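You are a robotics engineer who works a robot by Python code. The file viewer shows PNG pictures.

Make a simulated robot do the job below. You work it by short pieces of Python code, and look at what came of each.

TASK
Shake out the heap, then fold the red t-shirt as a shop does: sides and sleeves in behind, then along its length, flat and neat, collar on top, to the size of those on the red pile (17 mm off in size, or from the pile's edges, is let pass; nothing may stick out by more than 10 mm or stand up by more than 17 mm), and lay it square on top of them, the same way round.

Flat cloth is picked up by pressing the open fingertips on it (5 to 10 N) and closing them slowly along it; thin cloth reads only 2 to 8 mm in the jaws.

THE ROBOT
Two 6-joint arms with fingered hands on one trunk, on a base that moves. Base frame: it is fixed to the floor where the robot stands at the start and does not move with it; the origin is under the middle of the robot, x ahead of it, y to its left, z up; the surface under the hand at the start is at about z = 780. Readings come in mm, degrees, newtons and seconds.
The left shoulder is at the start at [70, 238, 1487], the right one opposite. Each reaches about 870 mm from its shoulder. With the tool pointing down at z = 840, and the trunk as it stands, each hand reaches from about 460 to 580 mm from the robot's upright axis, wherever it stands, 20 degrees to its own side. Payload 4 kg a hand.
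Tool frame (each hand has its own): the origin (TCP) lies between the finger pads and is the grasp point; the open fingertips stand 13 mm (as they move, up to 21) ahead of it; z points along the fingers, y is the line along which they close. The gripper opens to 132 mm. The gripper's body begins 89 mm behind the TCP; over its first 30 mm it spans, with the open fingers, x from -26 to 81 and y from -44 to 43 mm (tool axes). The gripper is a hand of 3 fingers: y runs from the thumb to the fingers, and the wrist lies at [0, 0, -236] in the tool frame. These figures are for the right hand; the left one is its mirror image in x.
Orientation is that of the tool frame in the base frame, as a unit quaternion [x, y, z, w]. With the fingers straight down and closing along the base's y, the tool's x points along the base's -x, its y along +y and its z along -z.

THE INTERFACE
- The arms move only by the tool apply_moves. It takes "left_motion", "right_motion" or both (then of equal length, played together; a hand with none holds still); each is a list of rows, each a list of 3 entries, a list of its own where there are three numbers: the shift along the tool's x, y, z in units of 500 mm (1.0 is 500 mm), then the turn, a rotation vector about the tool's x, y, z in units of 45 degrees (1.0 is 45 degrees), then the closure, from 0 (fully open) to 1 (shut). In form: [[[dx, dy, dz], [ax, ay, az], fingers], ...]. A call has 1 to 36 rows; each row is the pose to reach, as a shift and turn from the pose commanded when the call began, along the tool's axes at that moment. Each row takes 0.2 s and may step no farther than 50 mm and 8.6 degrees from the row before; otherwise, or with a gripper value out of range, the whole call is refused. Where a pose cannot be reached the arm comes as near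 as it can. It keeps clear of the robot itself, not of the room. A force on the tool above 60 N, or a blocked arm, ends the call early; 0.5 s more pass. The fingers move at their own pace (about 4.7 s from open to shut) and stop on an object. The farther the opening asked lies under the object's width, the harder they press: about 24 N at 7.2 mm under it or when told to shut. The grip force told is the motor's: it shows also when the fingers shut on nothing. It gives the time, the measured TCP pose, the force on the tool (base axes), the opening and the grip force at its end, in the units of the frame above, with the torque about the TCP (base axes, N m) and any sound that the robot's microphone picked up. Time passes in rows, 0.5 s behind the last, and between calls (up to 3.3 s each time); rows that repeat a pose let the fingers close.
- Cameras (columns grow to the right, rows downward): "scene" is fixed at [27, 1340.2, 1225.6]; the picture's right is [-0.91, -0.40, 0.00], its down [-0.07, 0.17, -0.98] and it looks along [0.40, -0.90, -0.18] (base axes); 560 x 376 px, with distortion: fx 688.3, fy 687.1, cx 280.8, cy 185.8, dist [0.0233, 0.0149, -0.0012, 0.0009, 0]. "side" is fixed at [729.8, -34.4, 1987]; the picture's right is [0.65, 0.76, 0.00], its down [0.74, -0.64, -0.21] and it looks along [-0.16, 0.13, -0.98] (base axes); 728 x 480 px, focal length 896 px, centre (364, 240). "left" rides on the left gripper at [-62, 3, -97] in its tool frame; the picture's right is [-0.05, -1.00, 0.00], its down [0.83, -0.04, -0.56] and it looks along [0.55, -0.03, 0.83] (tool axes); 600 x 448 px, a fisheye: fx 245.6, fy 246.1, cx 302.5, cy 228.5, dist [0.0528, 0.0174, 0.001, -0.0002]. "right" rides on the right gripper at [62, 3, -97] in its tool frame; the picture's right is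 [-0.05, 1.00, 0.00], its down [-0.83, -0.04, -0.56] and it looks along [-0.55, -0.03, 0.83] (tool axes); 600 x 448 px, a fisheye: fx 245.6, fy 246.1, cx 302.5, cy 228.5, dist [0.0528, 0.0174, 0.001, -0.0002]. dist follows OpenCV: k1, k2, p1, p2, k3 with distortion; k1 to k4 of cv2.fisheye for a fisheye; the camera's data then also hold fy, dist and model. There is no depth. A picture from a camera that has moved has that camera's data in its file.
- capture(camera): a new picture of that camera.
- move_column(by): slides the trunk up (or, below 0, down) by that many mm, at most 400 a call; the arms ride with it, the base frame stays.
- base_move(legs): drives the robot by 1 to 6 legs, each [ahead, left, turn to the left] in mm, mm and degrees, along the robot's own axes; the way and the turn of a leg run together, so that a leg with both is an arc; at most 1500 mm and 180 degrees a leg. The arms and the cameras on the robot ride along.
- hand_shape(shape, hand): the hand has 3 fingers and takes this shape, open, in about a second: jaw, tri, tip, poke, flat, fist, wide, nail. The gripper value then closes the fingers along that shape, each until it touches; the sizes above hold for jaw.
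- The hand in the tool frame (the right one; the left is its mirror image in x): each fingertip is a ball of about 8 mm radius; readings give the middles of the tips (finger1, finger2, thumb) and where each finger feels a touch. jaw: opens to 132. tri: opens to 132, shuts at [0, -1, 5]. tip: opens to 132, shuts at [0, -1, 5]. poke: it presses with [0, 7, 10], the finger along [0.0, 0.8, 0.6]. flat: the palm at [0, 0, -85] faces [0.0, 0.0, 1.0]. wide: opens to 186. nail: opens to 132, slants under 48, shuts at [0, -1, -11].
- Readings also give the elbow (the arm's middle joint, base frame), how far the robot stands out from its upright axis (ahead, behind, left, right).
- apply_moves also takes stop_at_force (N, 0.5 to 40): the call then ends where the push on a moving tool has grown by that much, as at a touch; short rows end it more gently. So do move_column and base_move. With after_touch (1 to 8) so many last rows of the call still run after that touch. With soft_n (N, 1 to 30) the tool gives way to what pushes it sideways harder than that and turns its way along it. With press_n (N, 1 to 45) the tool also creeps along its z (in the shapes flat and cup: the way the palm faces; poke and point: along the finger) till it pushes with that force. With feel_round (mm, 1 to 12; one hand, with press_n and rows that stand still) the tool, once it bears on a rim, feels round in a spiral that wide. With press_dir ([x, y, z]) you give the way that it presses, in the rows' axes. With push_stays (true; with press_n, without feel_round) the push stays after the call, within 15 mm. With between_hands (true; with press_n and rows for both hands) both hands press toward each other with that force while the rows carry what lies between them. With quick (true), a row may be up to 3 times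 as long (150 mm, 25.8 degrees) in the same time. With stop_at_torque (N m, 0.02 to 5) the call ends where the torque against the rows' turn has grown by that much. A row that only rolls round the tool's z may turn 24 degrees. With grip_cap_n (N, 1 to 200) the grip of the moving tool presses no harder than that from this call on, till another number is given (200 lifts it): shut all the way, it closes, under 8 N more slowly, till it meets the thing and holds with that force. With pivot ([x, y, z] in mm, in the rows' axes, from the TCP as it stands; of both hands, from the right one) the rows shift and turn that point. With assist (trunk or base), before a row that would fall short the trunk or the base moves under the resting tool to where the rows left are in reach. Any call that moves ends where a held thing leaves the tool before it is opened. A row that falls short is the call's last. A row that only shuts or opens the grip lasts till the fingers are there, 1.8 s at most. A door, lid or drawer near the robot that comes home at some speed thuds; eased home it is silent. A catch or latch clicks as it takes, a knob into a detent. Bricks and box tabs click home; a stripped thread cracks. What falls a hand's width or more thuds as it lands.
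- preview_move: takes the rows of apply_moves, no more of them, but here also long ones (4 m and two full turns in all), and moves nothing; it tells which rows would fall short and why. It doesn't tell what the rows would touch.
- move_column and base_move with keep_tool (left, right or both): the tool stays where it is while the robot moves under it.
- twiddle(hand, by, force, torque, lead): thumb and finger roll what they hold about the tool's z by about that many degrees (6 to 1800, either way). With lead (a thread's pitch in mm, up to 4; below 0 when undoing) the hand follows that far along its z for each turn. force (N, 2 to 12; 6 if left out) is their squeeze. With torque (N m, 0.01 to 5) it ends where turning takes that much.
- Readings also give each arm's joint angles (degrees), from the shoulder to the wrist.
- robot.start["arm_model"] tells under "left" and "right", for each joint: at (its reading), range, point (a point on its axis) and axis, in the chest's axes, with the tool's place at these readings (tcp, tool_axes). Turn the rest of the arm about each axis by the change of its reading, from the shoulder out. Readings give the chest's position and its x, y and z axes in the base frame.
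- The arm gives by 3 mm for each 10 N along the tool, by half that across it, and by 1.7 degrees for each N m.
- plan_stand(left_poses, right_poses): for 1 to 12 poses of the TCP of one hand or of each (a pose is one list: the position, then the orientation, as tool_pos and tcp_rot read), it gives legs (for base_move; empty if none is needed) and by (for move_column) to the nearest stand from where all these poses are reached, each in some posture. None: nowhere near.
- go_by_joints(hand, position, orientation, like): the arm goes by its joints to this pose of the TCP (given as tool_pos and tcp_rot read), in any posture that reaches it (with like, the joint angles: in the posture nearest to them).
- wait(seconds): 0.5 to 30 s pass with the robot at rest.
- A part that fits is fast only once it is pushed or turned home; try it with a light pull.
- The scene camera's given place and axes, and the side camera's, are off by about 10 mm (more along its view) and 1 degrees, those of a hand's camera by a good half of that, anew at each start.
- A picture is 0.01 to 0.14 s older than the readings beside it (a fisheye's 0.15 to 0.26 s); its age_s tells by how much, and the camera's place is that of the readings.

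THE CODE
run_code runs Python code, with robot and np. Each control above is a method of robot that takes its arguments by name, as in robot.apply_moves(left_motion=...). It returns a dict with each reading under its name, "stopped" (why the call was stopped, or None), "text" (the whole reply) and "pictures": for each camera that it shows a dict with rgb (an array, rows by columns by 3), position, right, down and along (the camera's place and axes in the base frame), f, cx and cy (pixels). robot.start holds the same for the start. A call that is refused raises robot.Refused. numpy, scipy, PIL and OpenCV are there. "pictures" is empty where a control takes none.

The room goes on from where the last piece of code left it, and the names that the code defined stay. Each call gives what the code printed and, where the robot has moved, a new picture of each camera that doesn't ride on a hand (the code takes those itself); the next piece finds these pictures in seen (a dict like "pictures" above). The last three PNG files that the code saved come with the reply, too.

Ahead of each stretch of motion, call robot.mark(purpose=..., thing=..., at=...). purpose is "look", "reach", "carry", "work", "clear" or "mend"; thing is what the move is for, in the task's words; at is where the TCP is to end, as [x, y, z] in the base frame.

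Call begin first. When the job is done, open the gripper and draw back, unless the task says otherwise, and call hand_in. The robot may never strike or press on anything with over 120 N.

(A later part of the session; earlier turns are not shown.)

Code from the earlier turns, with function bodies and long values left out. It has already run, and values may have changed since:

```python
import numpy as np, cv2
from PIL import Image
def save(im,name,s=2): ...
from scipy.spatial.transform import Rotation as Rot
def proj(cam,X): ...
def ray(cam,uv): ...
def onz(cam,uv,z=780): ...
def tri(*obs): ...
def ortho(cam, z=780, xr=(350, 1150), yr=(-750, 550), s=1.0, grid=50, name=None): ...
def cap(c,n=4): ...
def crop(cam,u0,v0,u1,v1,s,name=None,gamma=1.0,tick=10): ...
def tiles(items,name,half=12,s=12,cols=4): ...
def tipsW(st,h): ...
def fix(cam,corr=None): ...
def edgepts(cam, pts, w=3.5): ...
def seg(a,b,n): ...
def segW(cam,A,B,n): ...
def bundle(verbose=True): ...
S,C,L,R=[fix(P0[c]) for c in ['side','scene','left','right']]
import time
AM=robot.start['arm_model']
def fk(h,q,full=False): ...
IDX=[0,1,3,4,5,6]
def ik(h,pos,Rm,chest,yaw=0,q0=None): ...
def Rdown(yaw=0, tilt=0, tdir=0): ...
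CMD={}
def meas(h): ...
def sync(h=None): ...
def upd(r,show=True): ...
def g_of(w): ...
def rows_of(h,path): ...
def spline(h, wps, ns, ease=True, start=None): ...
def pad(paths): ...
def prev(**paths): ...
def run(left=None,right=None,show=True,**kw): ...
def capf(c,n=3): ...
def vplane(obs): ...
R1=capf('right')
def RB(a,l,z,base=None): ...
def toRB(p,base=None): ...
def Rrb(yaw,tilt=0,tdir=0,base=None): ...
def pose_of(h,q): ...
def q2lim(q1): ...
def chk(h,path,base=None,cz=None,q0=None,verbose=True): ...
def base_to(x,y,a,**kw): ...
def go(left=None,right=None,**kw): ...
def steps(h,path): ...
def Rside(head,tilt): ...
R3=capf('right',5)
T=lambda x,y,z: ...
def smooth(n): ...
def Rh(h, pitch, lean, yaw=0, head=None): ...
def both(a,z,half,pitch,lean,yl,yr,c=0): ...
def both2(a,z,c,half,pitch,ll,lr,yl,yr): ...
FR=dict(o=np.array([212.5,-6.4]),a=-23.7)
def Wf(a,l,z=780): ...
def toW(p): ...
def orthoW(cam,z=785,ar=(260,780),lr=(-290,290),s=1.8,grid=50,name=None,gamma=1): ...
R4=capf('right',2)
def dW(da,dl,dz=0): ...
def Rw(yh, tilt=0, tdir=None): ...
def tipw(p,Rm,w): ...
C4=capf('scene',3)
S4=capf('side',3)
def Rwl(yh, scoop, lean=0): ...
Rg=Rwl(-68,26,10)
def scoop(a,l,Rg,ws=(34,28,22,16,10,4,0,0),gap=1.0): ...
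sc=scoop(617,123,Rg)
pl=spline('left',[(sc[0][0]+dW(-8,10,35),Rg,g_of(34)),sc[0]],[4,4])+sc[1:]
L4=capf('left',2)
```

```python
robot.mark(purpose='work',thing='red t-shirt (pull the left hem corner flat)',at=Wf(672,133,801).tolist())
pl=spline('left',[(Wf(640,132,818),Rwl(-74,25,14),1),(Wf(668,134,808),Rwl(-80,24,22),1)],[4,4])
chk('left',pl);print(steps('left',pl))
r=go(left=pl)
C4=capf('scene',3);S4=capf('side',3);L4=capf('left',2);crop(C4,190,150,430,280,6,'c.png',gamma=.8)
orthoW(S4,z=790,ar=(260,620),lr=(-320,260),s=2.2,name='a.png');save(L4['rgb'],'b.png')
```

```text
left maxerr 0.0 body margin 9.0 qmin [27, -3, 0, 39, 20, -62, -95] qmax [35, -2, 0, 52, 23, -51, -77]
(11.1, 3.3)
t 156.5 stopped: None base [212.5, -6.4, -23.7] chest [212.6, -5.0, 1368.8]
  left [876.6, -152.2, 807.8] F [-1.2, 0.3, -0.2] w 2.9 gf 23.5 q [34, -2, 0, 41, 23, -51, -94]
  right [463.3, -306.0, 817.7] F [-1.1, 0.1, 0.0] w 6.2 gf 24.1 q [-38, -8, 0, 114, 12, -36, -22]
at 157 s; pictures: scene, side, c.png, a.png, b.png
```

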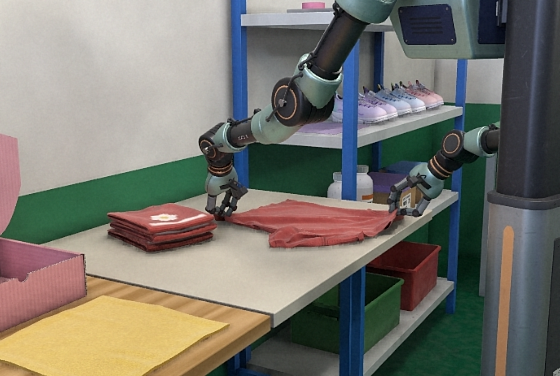

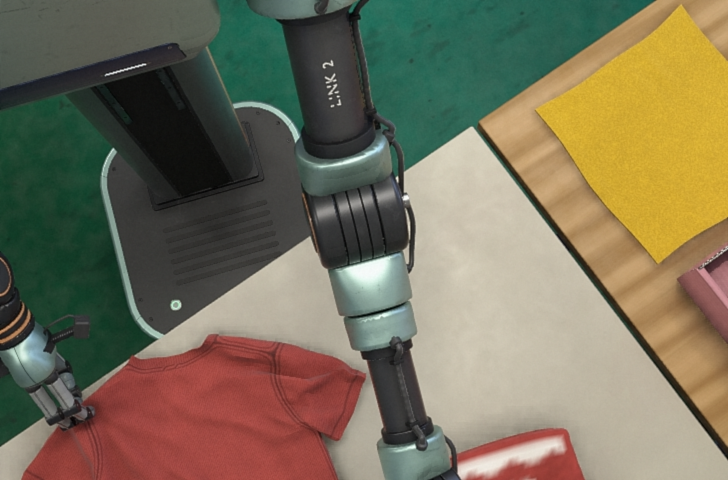

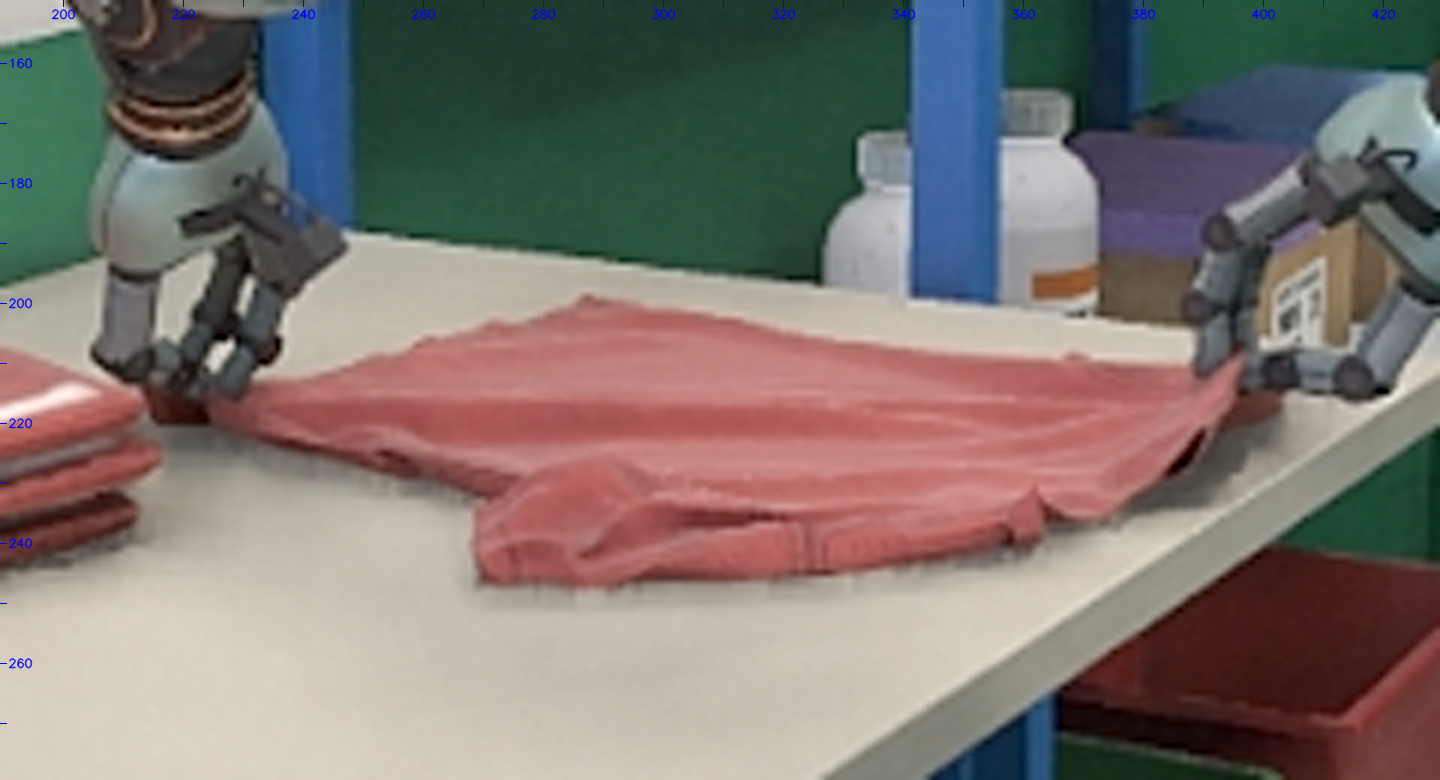

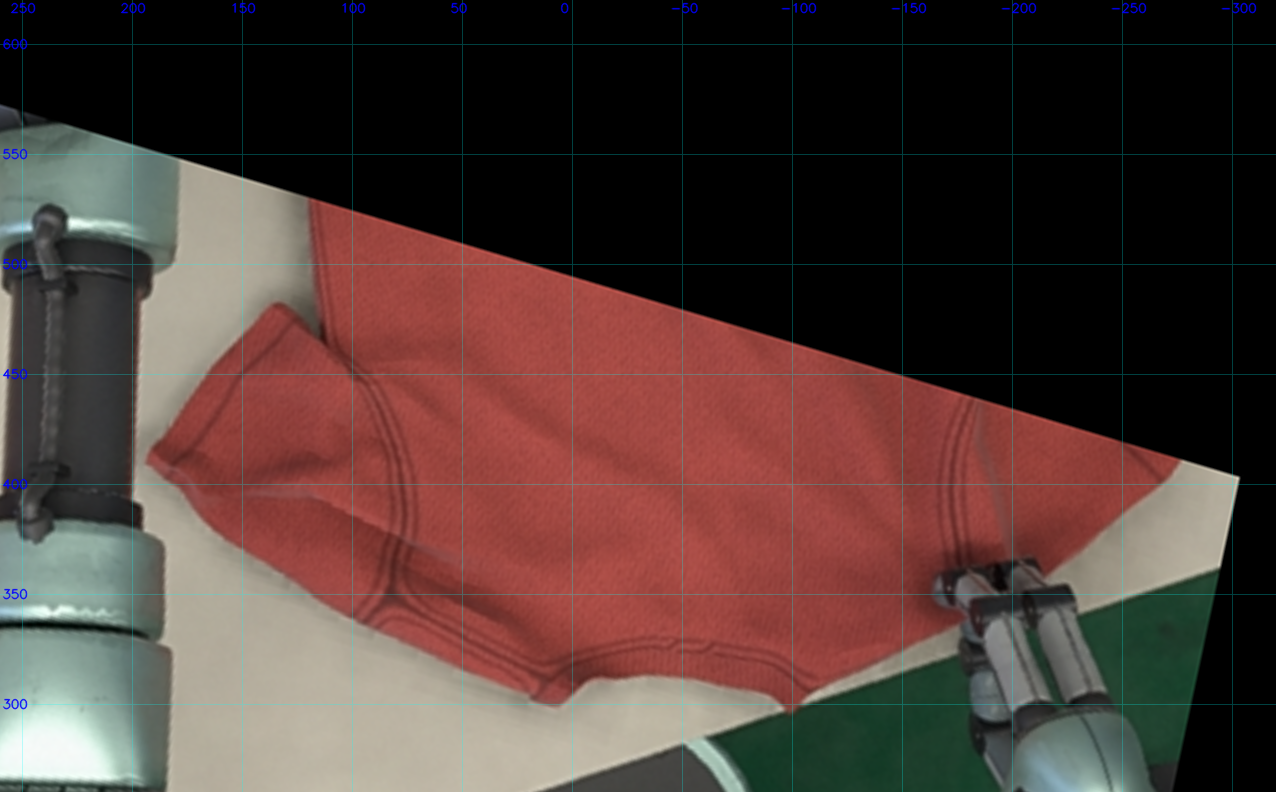

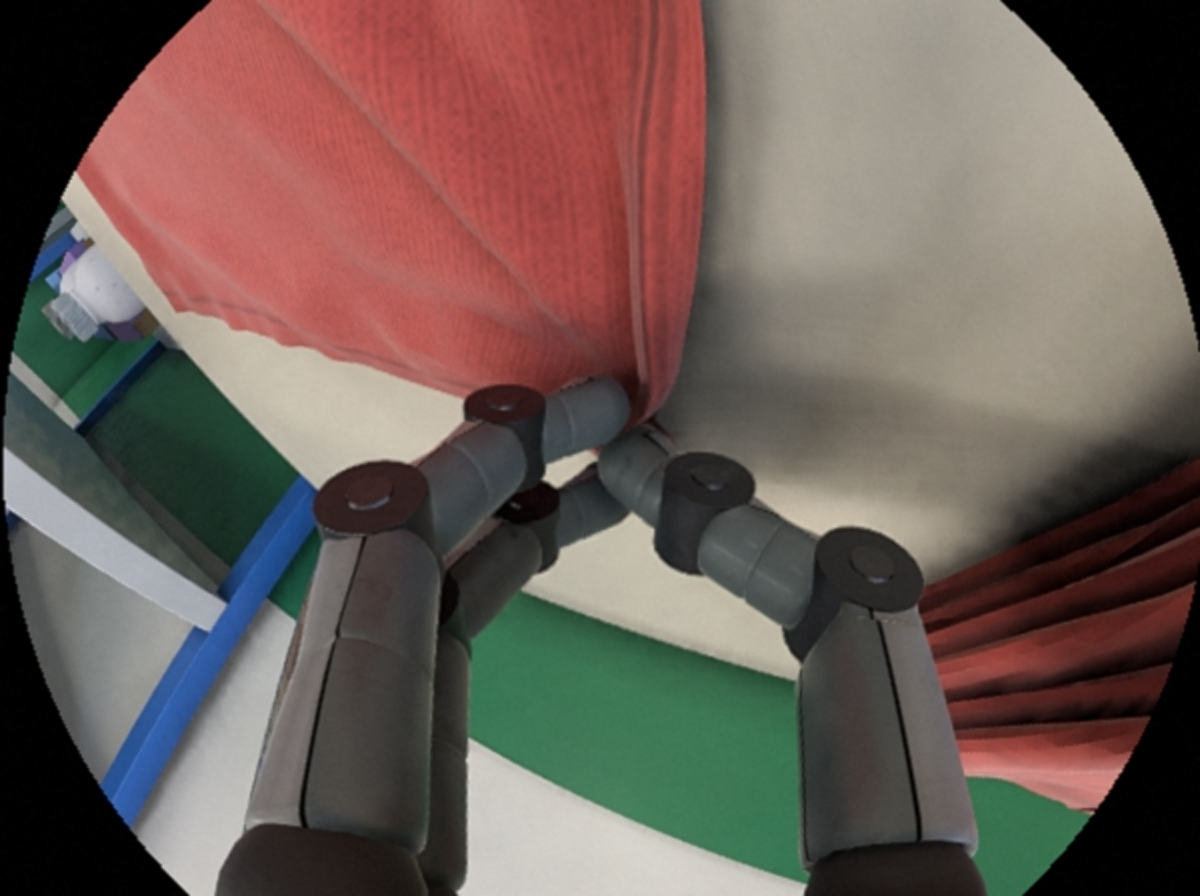

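```python
# fast IK (damped Newton) for planning
def fkJ(h,q):
    m=AM[h]; Rm=np.eye(3); t=np.zeros(3); P_=[];A_=[]
    for i in IDX:
        p=_P[h][i]; ax=_A[h][i]; P_.append(Rm@p+t); A_.append(Rm@ax)
        th=np.radians(q[i]-m['at'][i]); K=_K[h][i]; Ri=np.eye(3)+np.sin(th)*K+(1-np.cos(th))*K@K
        t=t+Rm@(p-Ri@p); Rm=Rm@Ri
    tcp=Rm@np.array(m['tcp'])+t; P_=np.array(P_);A_=np.array(A_)
    return tcp,Rm@_T[h],np.vstack([np.cross(A_,tcp-P_).T,200*A_.T]),P_
_P={h:np.array(AM[h]['point']) for h in AM};_A={h:np.array([np.array(a)/max(np.linalg.norm(a),1e-9) for a in AM[h]['axis']]) for h in AM}
_K={h:[np.array([[0,-a[2],a[1]],[a[2],0,-a[0]],[-a[1],a[0],0]]) for a in _A[h]] for h in AM};_T={h:np.array(AM[h]['tool_axes']).T for h in AM}
def ikf(h,pos,Rm,chest,yaw,q0):
    c,s=np.cos(np.radians(yaw)),np.sin(np.radians(yaw));Rz=np.array([[c,-s,0],[s,c,0],[0,0,1]])
    p=Rz.T@(np.array(pos,float)-chest);Rt=Rz.T@Rm;q=np.array(q0,float)
    for it in range(40):
        a,b,J,P_=fkJ(h,q); E=Rt@b.T; w=0.5*np.array([E[2,1]-E[1,2],E[0,2]-E[2,0],E[1,0]-E[0,1]])
        if np.trace(E)<1.5: w=Rot.from_matrix(E).as_rotvec()
        e=np.concatenate([p-a,200*w]); n=np.linalg.norm(e)
        if n<.3: break
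        dq=np.degrees(np.linalg.solve(J.T@J+100*np.eye(6),J.T@e)); dq*=min(1,25/np.abs(dq).max()); q[IDX]+=dq; q[3]=max(q[3],3)
    return q,n,(Rz@P_.T).T+chest
def margins(h,path,base,cz,q0=None):
    ch=np.array([base[0],base[1],cz]); rg=np.array(AM[h]['range']); q=np.array([10,0,0,80,0,-70,0.]) if q0 is None else q0; out=[];PP=[];Q=[]
    for p,Rm,g in path:
        q,e,P_=ikf(h,p,Rm,ch,base[2],q)
        if not Q: q[6]=(q[6]+180)%360-180
        m=min((q[1]-q2lim(q[0]))*3,q[3]-22,143-q[3],q[5]+115,-q[5]-12,170-abs(q[6]),160-abs(q[4]),q[0]+64)-(e if e>1 else 0)
        out.append(m);PP.append(P_);Q.append(q.copy())
    return np.array(out),np.array(PP),np.array(Q)
e1=np.array([np.cos(np.radians(-5.6)),np.sin(np.radians(-5.6))])
def colclear(base):
    c,s=np.cos(np.radians(base[2])),np.sin(np.radians(base[2]))
    pts=np.array([[-30,125],[-30,-125],[-250,125],[-250,-125]])@np.array([[c,s],[-s,c]])+base[:2]
    return 462-(pts@e1).max()
def shelfclear(PP):
    # elbow..wrist points against the shelf (x>665,y<-575)
    pts=np.concatenate([PP[:,2]+(PP[:,4]-PP[:,2])*t for t in (0,.33,.66,1)]+[PP[:,1]+(PP[:,2]-PP[:,1])*.5])
    return np.hypot(np.maximum(665-pts[:,0],0),np.maximum(pts[:,1]+575,0)).min()-70
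def stand(paths,heads,rng=np.random.default_rng(0),N=250,czs=(1250,1480),x0=None):
    mid=np.mean([p[0][:2] for h in paths for p in paths[h]],0); best=[]
    def ev(v):
        b=np.array(v[:3]); ms=[];sh=[];cc=colclear(b)
        if cc<35: return cc-135,None
        for h,p in paths.items():
            m,PP,Q=margins(h,p,b,v[3]); ms.append(m.min()); sh.append(shelfclear(PP))
        return min(min(ms),(min(sh)-30)/2,(cc-35)/2),(np.round(ms,1),np.round(sh),round(cc))
    for i in range(N):
        if i<N*.4:
            th=rng.uniform(*heads); d=rng.uniform(350,560); l=rng.uniform(-60,60); c,s=np.cos(np.radians(th)),np.sin(np.radians(th))
            v=np.array([mid[0]-d*c-l*s,mid[1]-d*s+l*c,th,rng.uniform(*czs)])
        else:
            v=max(best,key=lambda t:t[0])[1]+rng.normal(size=4)*[15,15,2.5,20]*(1 if i<N*.75 else .4); v[2]=np.clip(v[2],*heads); v[3]=np.clip(v[3],*czs)
        sc,info=ev(v); best.append((sc,v,info))
    sc,v,info=max(best,key=lambda t:t[0]); print(round(sc,1),v.round(),info); return v
def foldpath(A,B,yh0,yh1,sc0,sc1,H,lean0=0,lean1=0,n=5,z0=797,z1=808):
    out=[]
    for s in np.linspace(0,1,n):
        u=(1-np.cos(np.pi*s))/2; p=np.array(A)*(1-u)+np.array(B)*u
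        out.append((Wf(p[0],p[1],z0+(z1-z0)*u+H*np.sin(np.pi*s)),Rwl(yh0+(yh1-yh0)*s,sc0+(sc1-sc0)*s,lean0+(lean1-lean0)*s),1))
    return out
t0=time.time()
PR={'right':foldpath((422,-252),(398,-25),128,64,28,15,75),'left':foldpath((697,-143),(687,-48),97,97,0,-18,35,-15,-15)}
v=stand(PR,(-75,-35));print(time.time()-t0)
for h in PR: print(h,margins(h,PR[h],v[:3],v[3])[2].round())
```

```text
-63.4 [ 335.   17.  -52. 1480.] (array([-63.4, -61.8]), array([107., 161.]), 60)
3.7679333686828613
right [[  30.   -6.    0.   28.    7.  -82. -154.]
 [  20.   -8.    0.   51.    9.  -90. -138.]
 [   3.  -18.    0.   76.    0.  -92. -122.]
 [  -8.  -29.    0.   80.  -12.  -78. -108.]
 [ -10.  -31.    0.   69.  -18.  -61.  -89.]]
left [[ 31. -13.   0.  32. -24. -52. 145.]
 [ 32. -13.   0.  32. -21. -50. 142.]
 [ 32. -10.   0.  30. -15. -47. 137.]
 [ 22.  -6.   0.  45.  -5. -48. 128.]
 [ 21.  -3.   0.  41.   4. -41. 121.]]
at 157 s; pictures: none, as the robot has not moved
```

```python
from scipy.optimize import minimize
def plan2(mk,v0,lo,hi,cost,iters=900,seed=0):
    # v[:4] stand, v[4] base shift (work-frame left) during the fold; mk(v)-> start poses, end poses
    rng=np.random.default_rng(seed); lo=np.array(lo,float);hi=np.array(hi,float)
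    def ev(v):
        b0=np.array(v[:3]); b1=b0+np.append(dW(0,v[4])[:2],0); ms=[];sh=[]; cc=min(colclear(b0),colclear(b1))
        for b,ps in zip((b0,b1),mk(v)):
            for h,p in ps.items():
                m,PP,Q=margins(h,p,b,v[3]); ms.append(m.min()); sh.append(shelfclear(PP))
        allm=np.array(ms+[(min(sh)-30)/2,(cc-25)/2])
        return -np.sum(np.maximum(6-allm,0)**1.3)-cost(v),(np.round(ms,1),np.round(sh),round(cc))
    v=np.array(v0,float);sc,info=ev(v);sig=(hi-lo)*.08
    for i in range(iters):
        k=(1-i/iters)**2+.03; u=np.clip(v+rng.normal(size=len(v))*sig*k*(rng.random(len(v))<.4),lo,hi); s2,i2=ev(u)
        if s2>sc: v,sc,info=u,s2,i2
    print(round(sc,1),v.round(),info); return v
def mkR(v):
    s={'right':[(Wf(422,-252,797),Rwl(128,v[5],v[6]),1),(Wf(415,-200,865),Rwl(110,v[5],v[6]),1)],'left':[(Wf(697,-143,797),Rwl(97,v[9],v[10]),1),(Wf(697,-135,828),Rwl(97,v[9],v[10]),1)]}
    e={'right':[(Wf(398,-25,808),Rwl(64,v[7],v[8]),1)],'left':[(Wf(687,-48,808),Rwl(97,v[11],v[12]),1)]}
    return s,e
costR=lambda v:(((v[5]-25)/10)**2+(v[6]/10)**2+((v[7]+10)/15)**2+(v[8]/15)**2+((v[9]-25)/10)**2+(v[10]/10)**2+((v[11]+10)/15)**2+(v[12]/15)**2)
t0=time.time()
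vR=plan2(mkR,[330,0,-58,1300,100,25,0,10,0,10,0,-15,0],[200,-200,-75,1200,0,-10,-30,-30,-30,-10,-30,-30,-30],[420,200,-35,1480,170,40,30,35,30,40,30,30,30],costR,iters=1500);print(time.time()-t0)
```

```text
-25.1 [ 310.   44.  -52. 1336.  141.   24.  -16.   33.    8.   -9.  -13.  -18.
  -11.] (array([5.8, 6. , 6.1, 6.9]), array([141., 138., 263., 262.]), 44)
10.316957712173462
at 157 s; pictures: none, as the robot has not moved
```

```python
robot.mark(purpose='clear',thing='red t-shirt (laid flat)',at=Wf(560,150,930).tolist())
sync()
Rg=Rwl(-80,24,22); pR,RR=CMD['right']
pl=[(Wf(665,133,802),Rg,1),(Wf(663,133,799),Rg,1)]+[(Wf(663,133+d,z),Rg,g_of(w)) for d,z,w in [(0,799,8),(2,801,14),(4,803,20),(8,806,24),(14,816,26)]]
pr=[(pR+dW(0,0,-4),RR,1),(pR+dW(0,-1,-7),RR,1)]+[(pR+dW(a,l,z),RR,g_of(w)) for a,l,z,w in [(0,-1,-7,10),(-1,-1,-6,16),(-3,-2,-5,22),(-7,-3,-4,27),(-16,-6,-2,30)]]
pl+=spline('left',[(Wf(640,158,880),Rwl(-70,20,18),g_of(34)),(Wf(590,190,960),Rrb(-120,12,0),g_of(36))],[4,7],start=pl[-1])
pr+=spline('right',[(pR+dW(-36,-14,18),RR,g_of(34)),(pR+dW(-10,-45,100),Rrb(-55,28,5),g_of(36)),(Wf(410,-240,985),Rrb(-18,10,0),g_of(36))],[2,5,6],start=pr[-1])
chk('left',pl);chk('right',pr);prev(left=pl,right=pr)
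```

```text
left maxerr 0.0 body margin 4.8 qmin [24, -7, 0, 38, -7, -100, -96] qmax [34, -1, 0, 86, 24, -49, -29]
right maxerr 7.0 body margin 1.4 qmin [-45, -8, 0, 112, 0, -115, -71] qmax [-2, 3, 0, 137, 14, -34, -22]
left 20 max step (21.4, 7.9)
right 20 max step (24.5, 8.1)
right hand would fall short: row 19, 20 (row 19: joint 5 at its end (1 is at the shoulder); short by 5.0 mm and 2.0 degrees; the last pose is in reach with the trunk moved by 50.0 mm; with assist the robot looks for a place from which the rows are in reach)
left fingertips at the last pose, as now bent (base frame): [[825.0, -82.0, 956.0], [841.0, -65.0, 959.0], [827.0, -66.0, 959.0]]
right fingertips at the last pose, as now bent (base frame): [[487.0, -379.0, 980.0], [504.0, -395.0, 984.0], [488.0, -395.0, 983.0]]
at 157 s; pictures: scene, side
```

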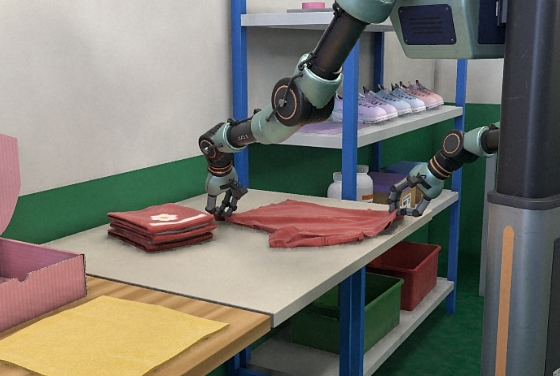

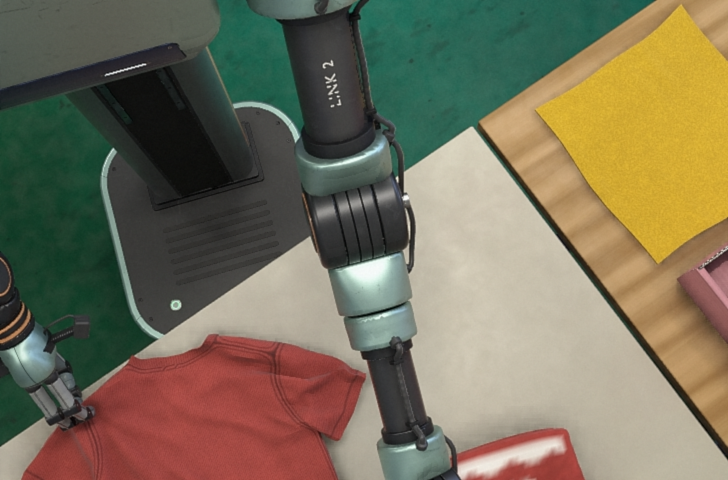

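```python
pl=pl[:7];pr=pr[:7]
pl+=spline('left',[(Wf(640,158,880),Rwl(-72,20,18),g_of(34)),(Wf(585,185,965),Rrb(-150,14,-10),g_of(36))],[5,10],start=pl[-1])
pr+=spline('right',[(pR+dW(-36,-14,18),RR,g_of(34)),(pR+dW(0,-40,90),Rrb(-52,28,5),g_of(36)),(Wf(470,-215,955),Rrb(5,12,10),g_of(36))],[2,5,9],start=pr[-1])
chk('left',pl);chk('right',pr);print(steps('left',pl),steps('right',pr))
r=go(left=pl,right=pr)
C5=capf('scene',3);S5=capf('side',4);L5=capf('left',4);R5=capf('right',4)
orthoW(S5,z=786,ar=(260,620),lr=(-320,260),s=2.2,name='a.png');orthoW(L5,z=786,lr=(-320,460),s=1.7,name='b.png');orthoW(R5,z=786,lr=(-320,260),name='c.png')
```

```text
left maxerr 0.0 body margin 4.8 qmin [24, -7, 0, 38, -4, -100, -96] qmax [34, -1, 0, 90, 24, -49, -59]
right maxerr 0.0 body margin 1.4 qmin [-45, -8, 0, 112, -2, -108, -96] qmax [6, 0, 0, 134, 14, -34, -22]
(16.6, 2.5) (22.4, 7.9)
t 162.1 stopped: None base [212.5, -6.4, -23.7] chest [213.5, -5.7, 1368.8]
  left [822.9, -72.0, 965.3] F [0.0, -0.2, -0.5] w 34.6 gf 0.0 q [24, -7, 0, 90, -4, -100, -59]
  right [555.8, -393.1, 954.4] F [-0.6, 0.6, 0.0] w 35.3 gf 0.0 q [6, -3, 0, 114, -1, -108, -95]
at 162 s; pictures: scene, side, a.png, b.png, c.png
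```

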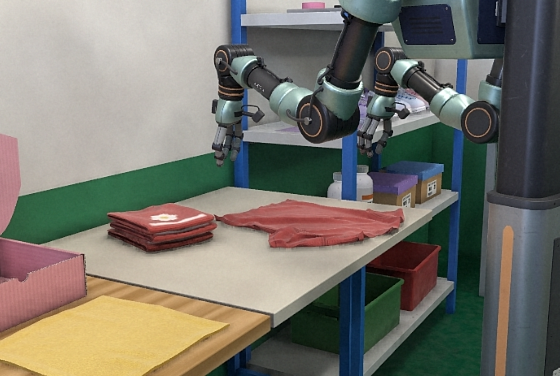

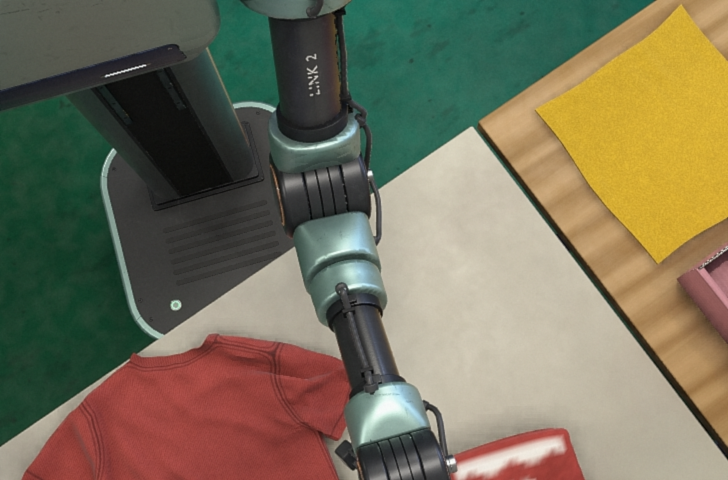

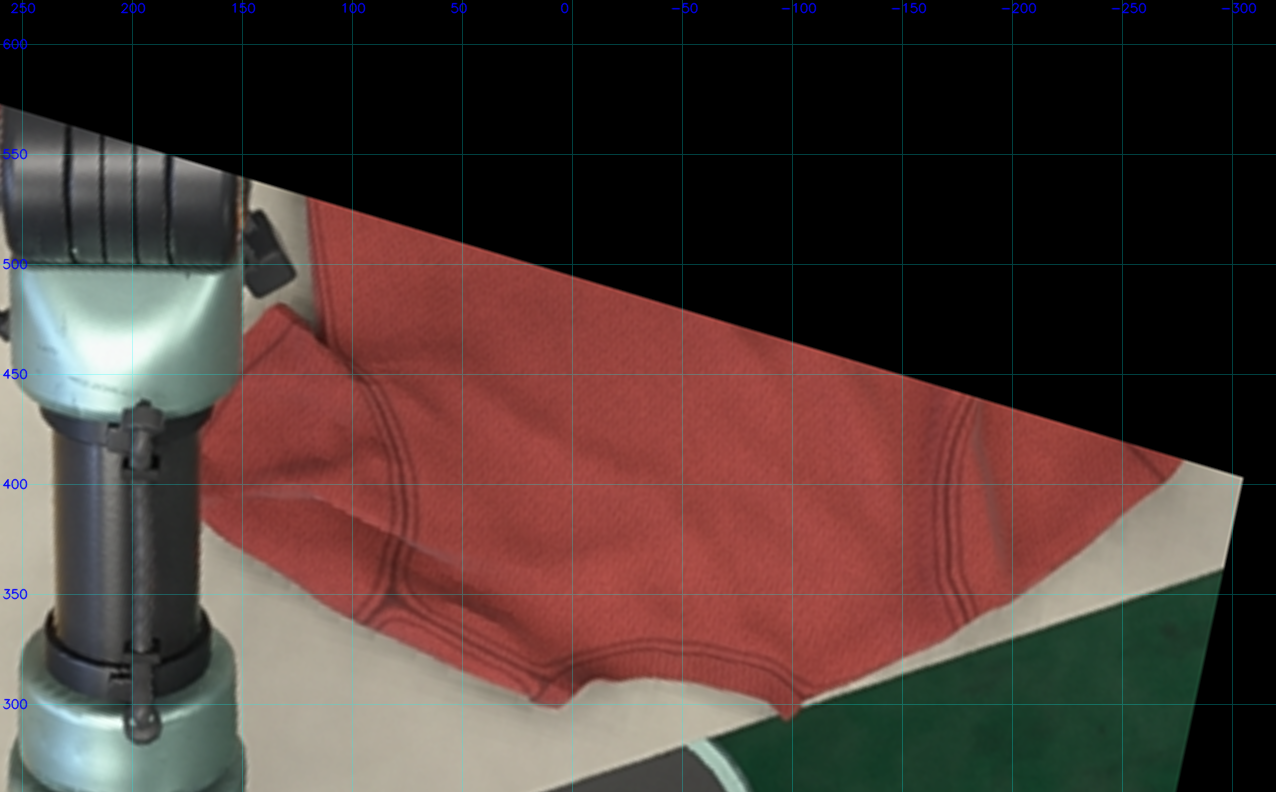

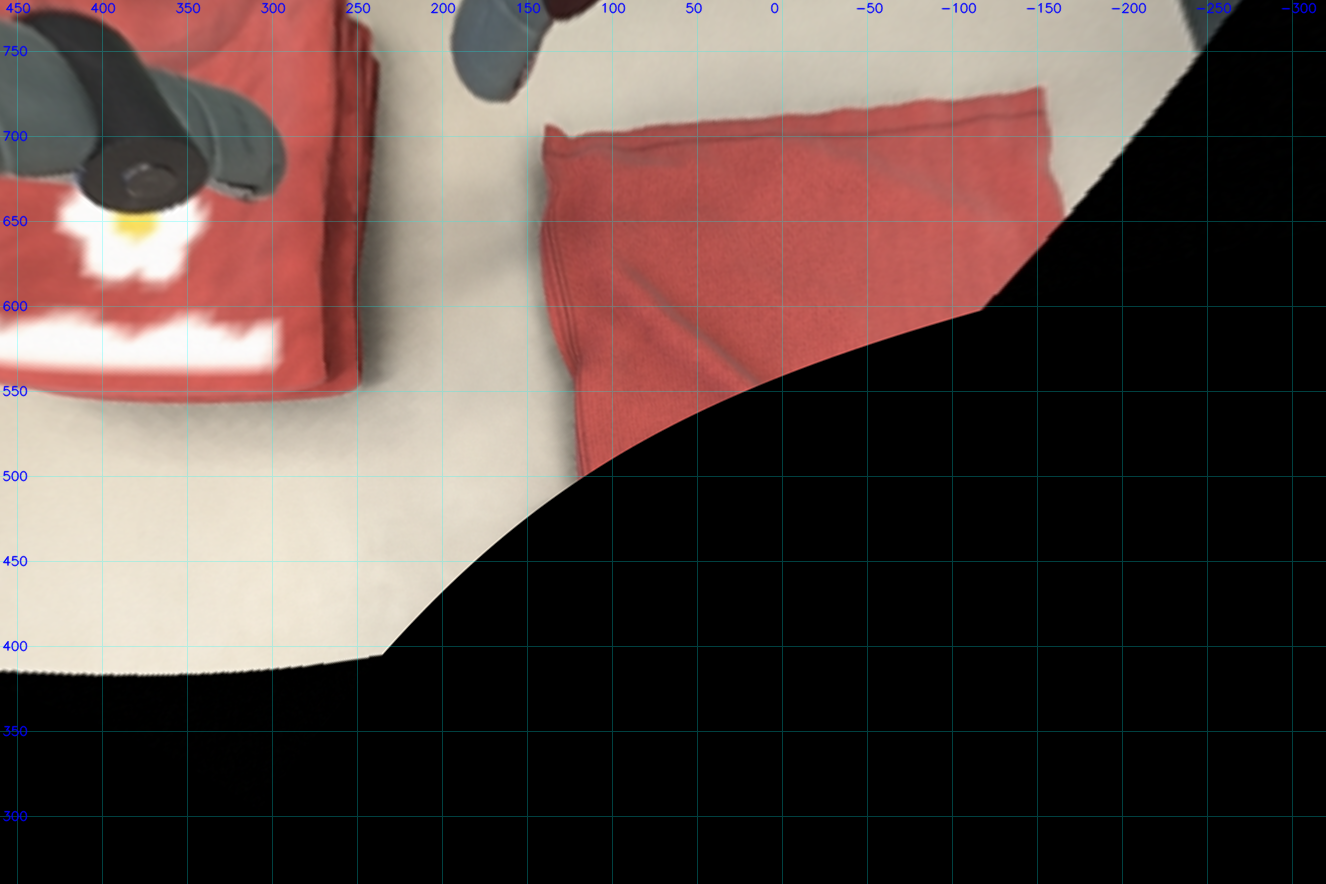

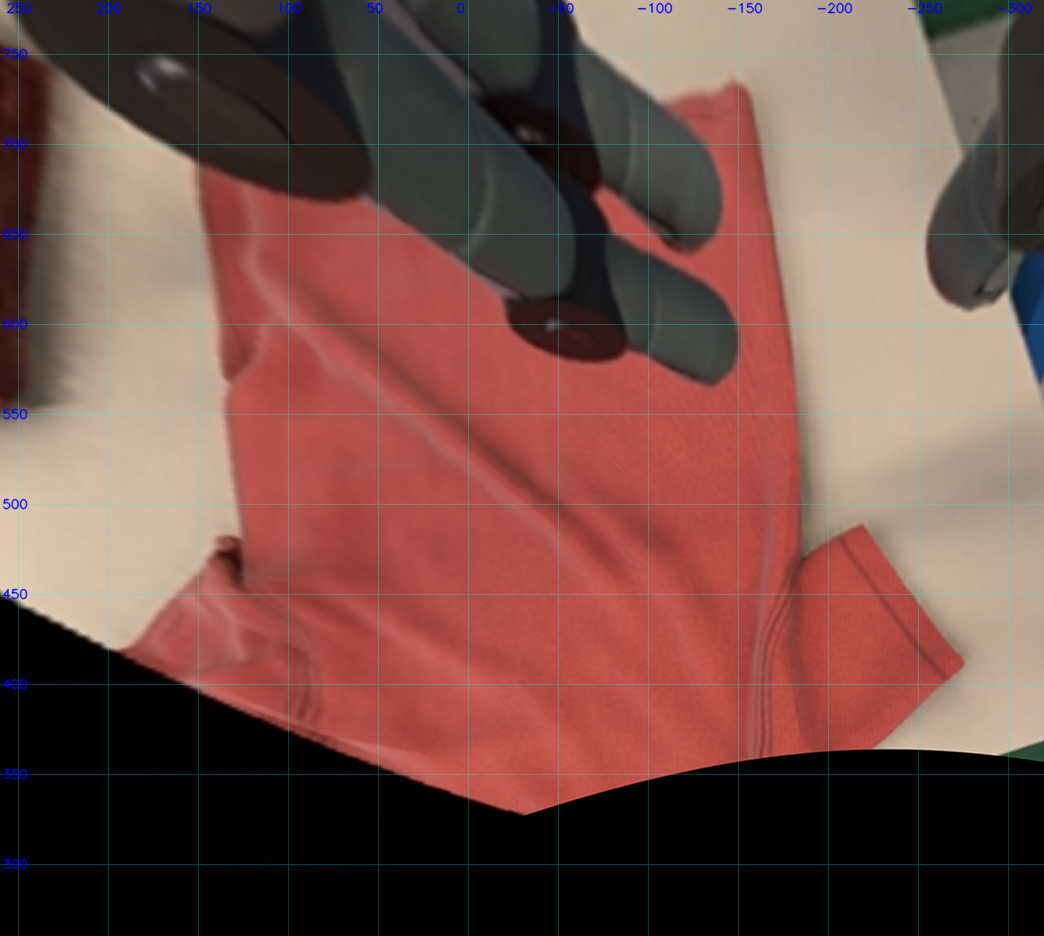

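```python
kw=dict(z=836,ar=(520,790),lr=(200,470),s=2.5,grid=25)
ims=[orthoW(c,**kw) for c in (R,R1,L5,S)]
Image.fromarray(np.vstack([np.hstack(ims[:2]),np.hstack(ims[2:])])).save('a.png')
ims=[orthoW(c,**kw) for c in (C,R3,R4,L4)]
Image.fromarray(np.vstack([np.hstack(ims[:2]),np.hstack(ims[2:])])).save('b.png')
```

```text
at 162 s; pictures: a.png, b.png
```

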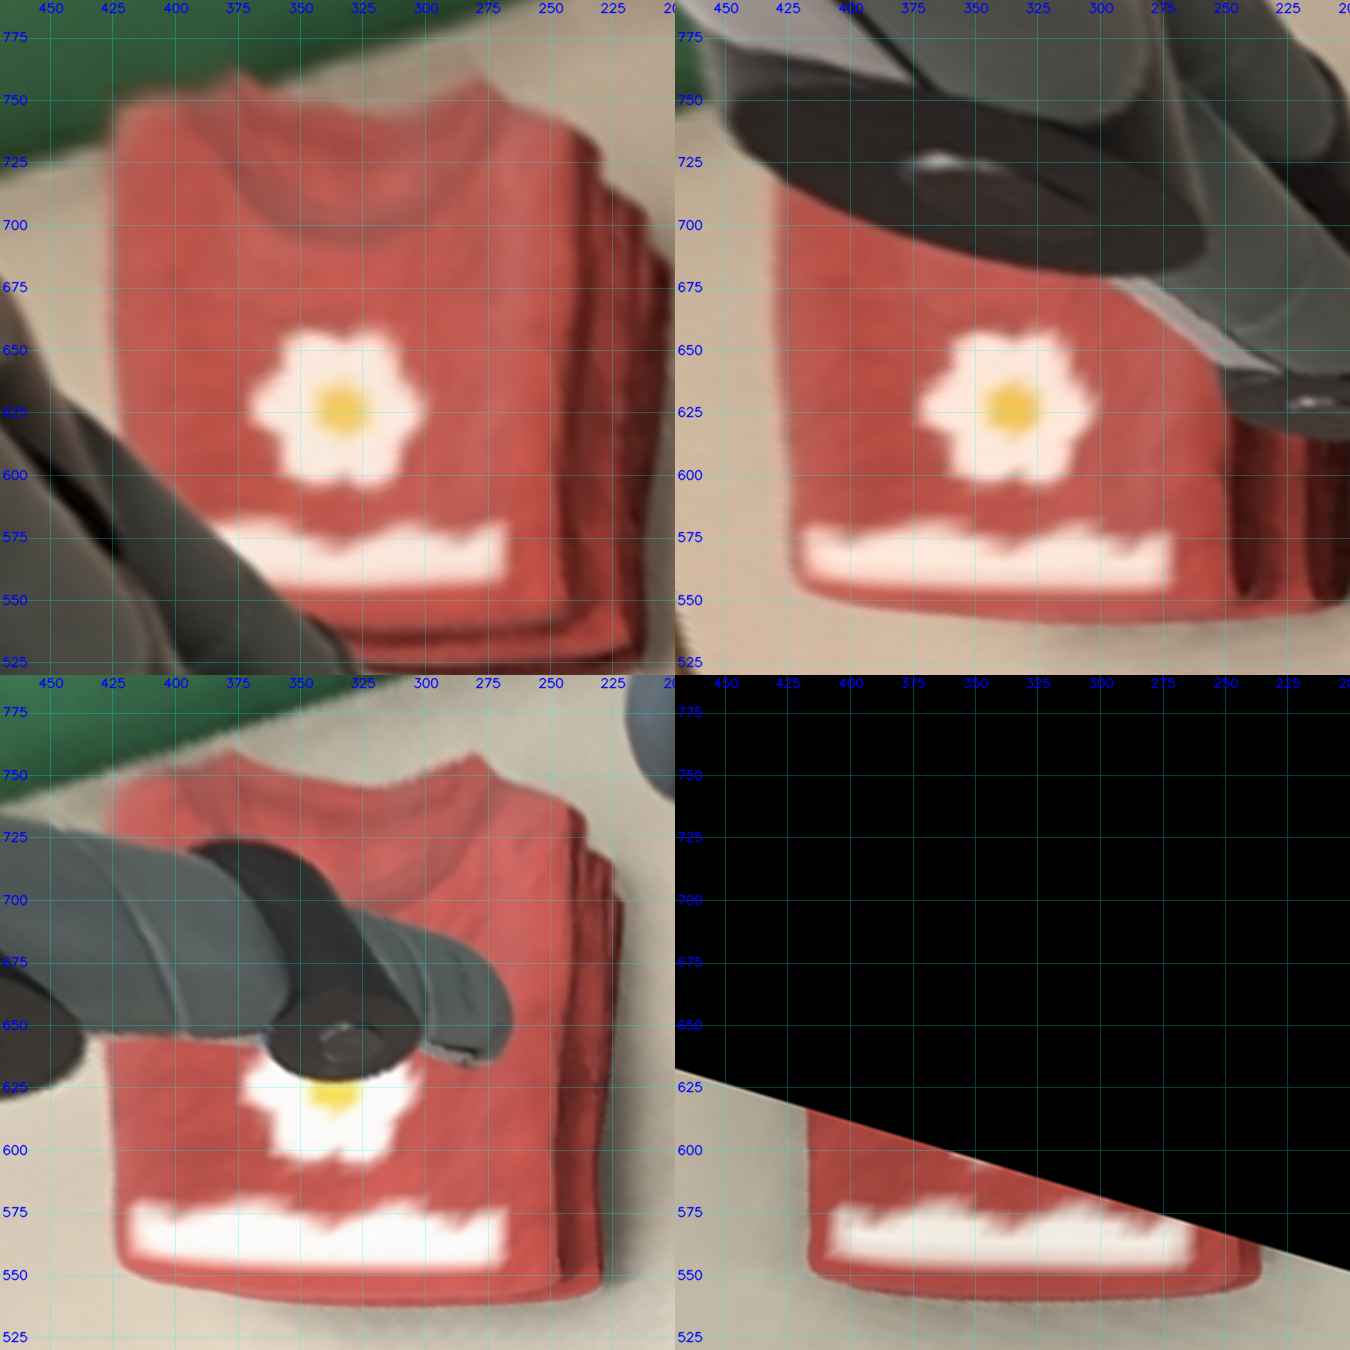

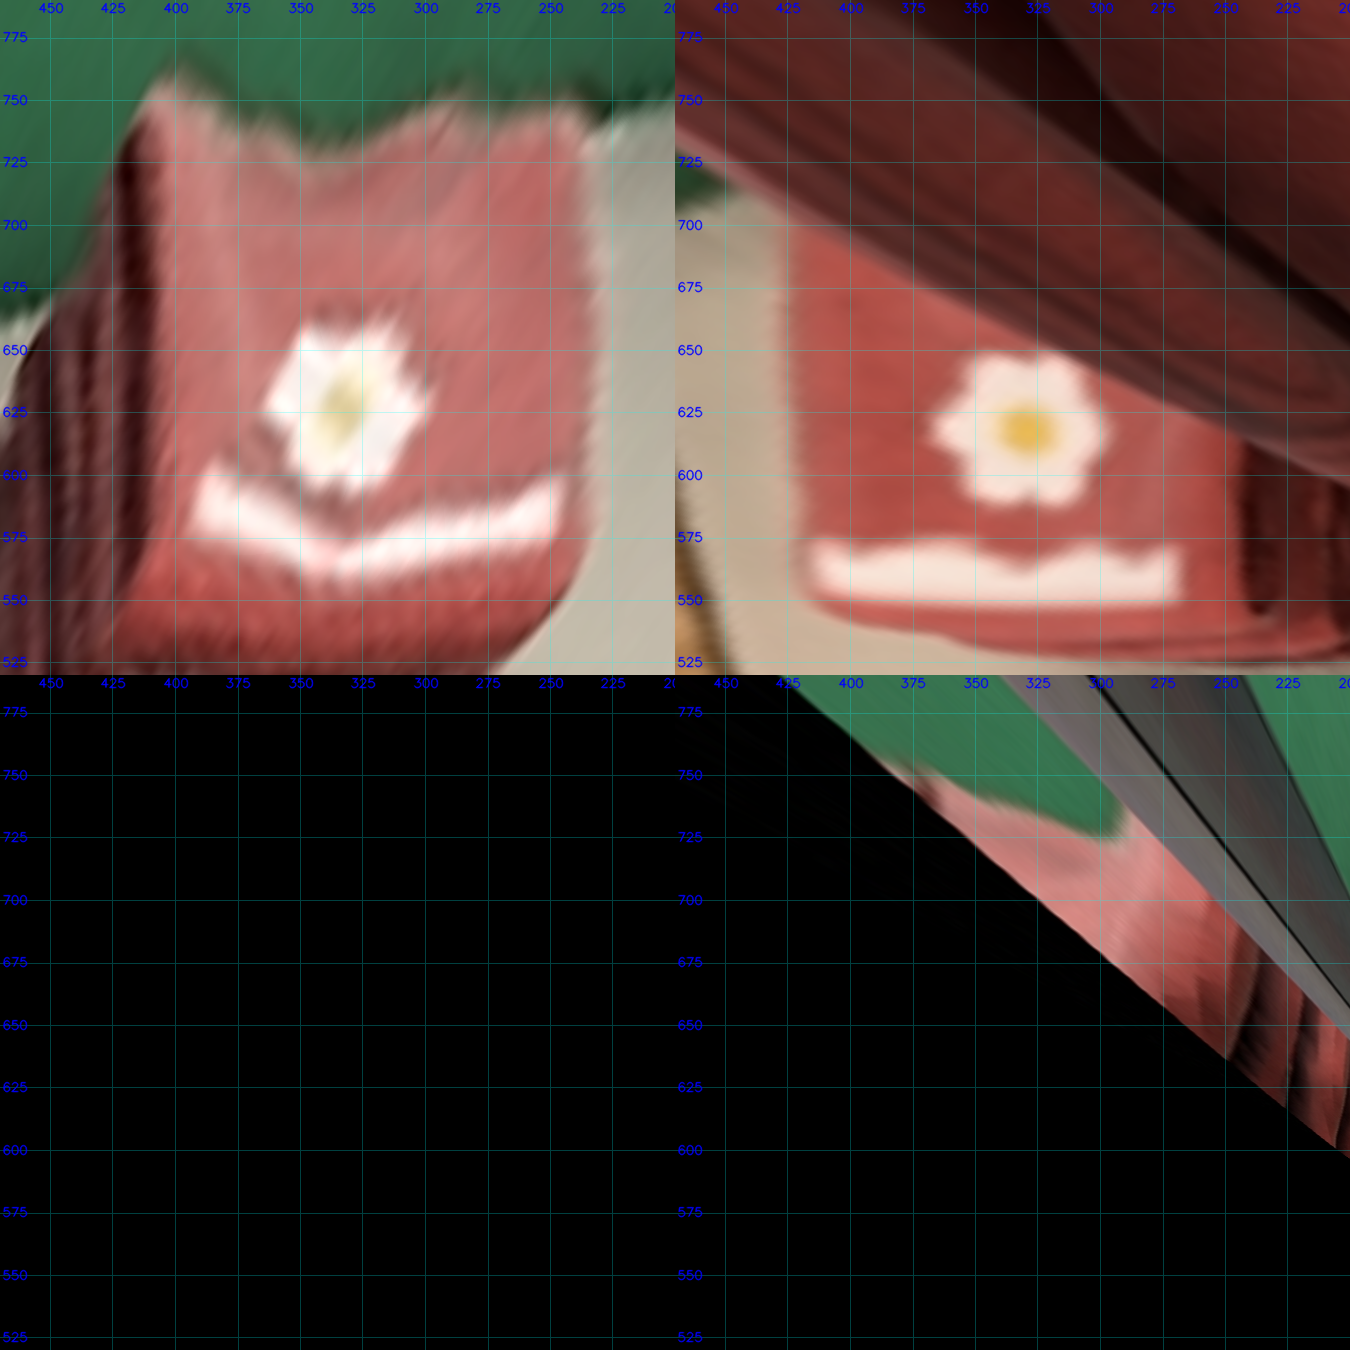

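```python
AX=np.radians(5.3)
def SH(s,t): return np.array([296+s*np.cos(AX)-t*np.sin(AX),-47+s*np.sin(AX)+t*np.cos(AX)])
def toSH(p): d=np.array(p[:2])-[296,-47]; return np.array([d[0]*np.cos(AX)+d[1]*np.sin(AX),-d[0]*np.sin(AX)+d[1]*np.cos(AX)])
for k,p in dict(hemL=(703,139),hemR=(726,-152),pitL=(463,114),pitR=(468,-186),shL=(340,90),shR=(339,-181),nL=(299,8),nR=(294,-97),tipR=(411,-277),unR=(489,-220),tipL=(410,193),unL=(482,133)).items(): print(k,toSH(p).round(),end='; ')
def Rwf(yh,scoop,lean=0):
    # as Rwl but with the two fingers on the outer (low) side and the thumb on top
    return Rwl(yh,scoop,lean)@np.diag([-1.,-1,1])
A_s=np.array([421.7,-254.3]); B_s=SH(106,42-12); A_h=SH(396,-134); B_h=SH(396,-42-4)
print(A_h,B_h,B_s)
def mkR(v):
    s={'right':[(Wf(*A_s,797),Rwl(126,v[5],v[6]),1),(Wf(415,-215,865),Rwl(110,v[5],v[6]),1)],'left':[(Wf(*A_h,795),Rwf(96,v[9],v[10]),1)]}
    e={'right':[(Wf(*B_s,808),Rwl(65,v[7],v[8]),1)],'left':[(Wf(*B_h,808),Rwf(96,v[11],v[12]),1)]}
    return s,e
costR=lambda v:(((v[5]-20)/12)**2+(v[6]/12)**2+((v[7]+10)/15)**2+(v[8]/15)**2+((v[9]-15)/10)**2+(v[10]/10)**2+((v[11]+10)/15)**2+(v[12]/15)**2)
for seed in (0,1):
    vR=plan2(mkR,[310,44,-52,1336,150,24,-16,33,8,-9,-13,-18,-11],[200,-200,-75,1200,0,-10,-30,-30,-30,-10,-30,-35,-30],[420,200,-35,1480,220,40,30,40,30,40,30,30,30],costR,iters=2500,seed=seed)
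```

```text
hemL [422. 148.]; hemR [ 418. -144.]; pitL [181. 145.]; pitR [ 158. -154.]; shL [ 56. 132.]; shR [  30. -137.]; nL [ 8. 54.]; nR [ -7. -50.]; tipR [  93. -240.]; unR [ 176. -190.]; tipL [136. 228.]; unL [202. 162.]; [ 702.6846392  -143.84835693] [694.5560275  -56.22458349] [398.77570038  -7.33697679]
-20.2 [ 299.   38.  -49. 1303.  148.   16.  -19.   35.   -0.   -7.  -15.  -23.
  -12.] (array([5.9, 6. , 6.1, 6.1]), array([173., 130., 298., 268.]), 58)
-16.1 [ 309.   15.  -49. 1313.  173.   19.  -19.   31.    2.   -5.   -9.  -25.
   -8.] (array([6.1, 6. , 5.9, 6. ]), array([167., 114., 291., 273.]), 37)
at 162 s; pictures: none, as the robot has not moved
```

```python
B_s=np.array([404,-12.])
vR=plan2(mkR,[295,-10,-49,1313,200,19,-19,31,2,8,-9,-25,-8],[200,-200,-75,1200,0,5,-22,-30,-30,7,-12,-35,-30],[420,200,-35,1480,230,40,30,40,30,40,30,30,30],costR,iters=2500,seed=2)
b0=vR[:3]
for h in ('left','right'):
    rb=toRB(CMD[h][0]); p=RB(rb[0],rb[1],0,b0); print(h,'after the drive',p.round(),toW(p).round())
```

```text
-20.4 [ 283.  -23.  -49. 1301.  204.   30.  -22.   34.    8.    7.  -12.  -19.
   -9.] (array([2.8, 6. , 6. , 5.8]), array([151.,  72., 262., 252.]), 51)
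left after the drive [ 805. -345.    0.] [679. -72.]
right after the drive [ 427. -519.    0.] [ 403. -384.]
at 162 s; pictures: none, as the robot has not moved
```

```python
robot.mark(purpose='reach',thing='red t-shirt (right sleeve and right hem corner)',at=Wf(*A_s,797).tolist())
base_to(283,-23,-49)
L6=capf('left',4);R6=capf('right',4)
r=upd(robot.move_column(by=-75));sync()
L7=capf('left',4);R7=capf('right',4);C6=capf('scene',4)
a=orthoW(L6,z=786,ar=(600,780),lr=(-220,-40),s=3.5,grid=25);b=orthoW(L7,z=786,ar=(600,780),lr=(-220,-40),s=3.5,grid=25)
c=orthoW(R6,z=786,ar=(340,520),lr=(-320,-140),s=3.5,grid=25);d=orthoW(R7,z=786,ar=(340,520),lr=(-320,-140),s=3.5,grid=25)
Image.fromarray(np.vstack([np.hstack([a,b]),np.hstack([c,d])])).save('a.png');save(R7['rgb'],'b.png');save(L7['rgb'],'c.png')
```

```text
t 163.9 stopped: None base [283.2, -20.8, -49.0] chest [281.1, -22.1, 1368.8]
  left [805.1, -340.4, 965.7] F [-0.1, 0.0, -0.4] w 34.6 gf 0.0 q [24, -7, 0, 90, -4, -100, -59]
  right [426.9, -518.2, 954.9] F [-0.3, 0.7, 0.0] w 35.3 gf 0.0 q [6, -3, 0, 114, -1, -108, -95]
t 165.4 stopped: None base [283.5, -20.9, -49.0] chest [282.3, -23.4, 1293.7]
  left [805.9, -341.7, 890.3] F [-0.1, 0.1, -0.6] w 34.6 gf 0.1 q [24, -7, 0, 90, -4, -101, -59]
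  right [428.2, -519.0, 879.7] F [-0.6, 0.5, -0.3] w 35.3 gf 0.1 q [6, -3, 0, 114, -1, -108, -95]
at 165 s; pictures: scene, side, a.png, b.png, c.png
```

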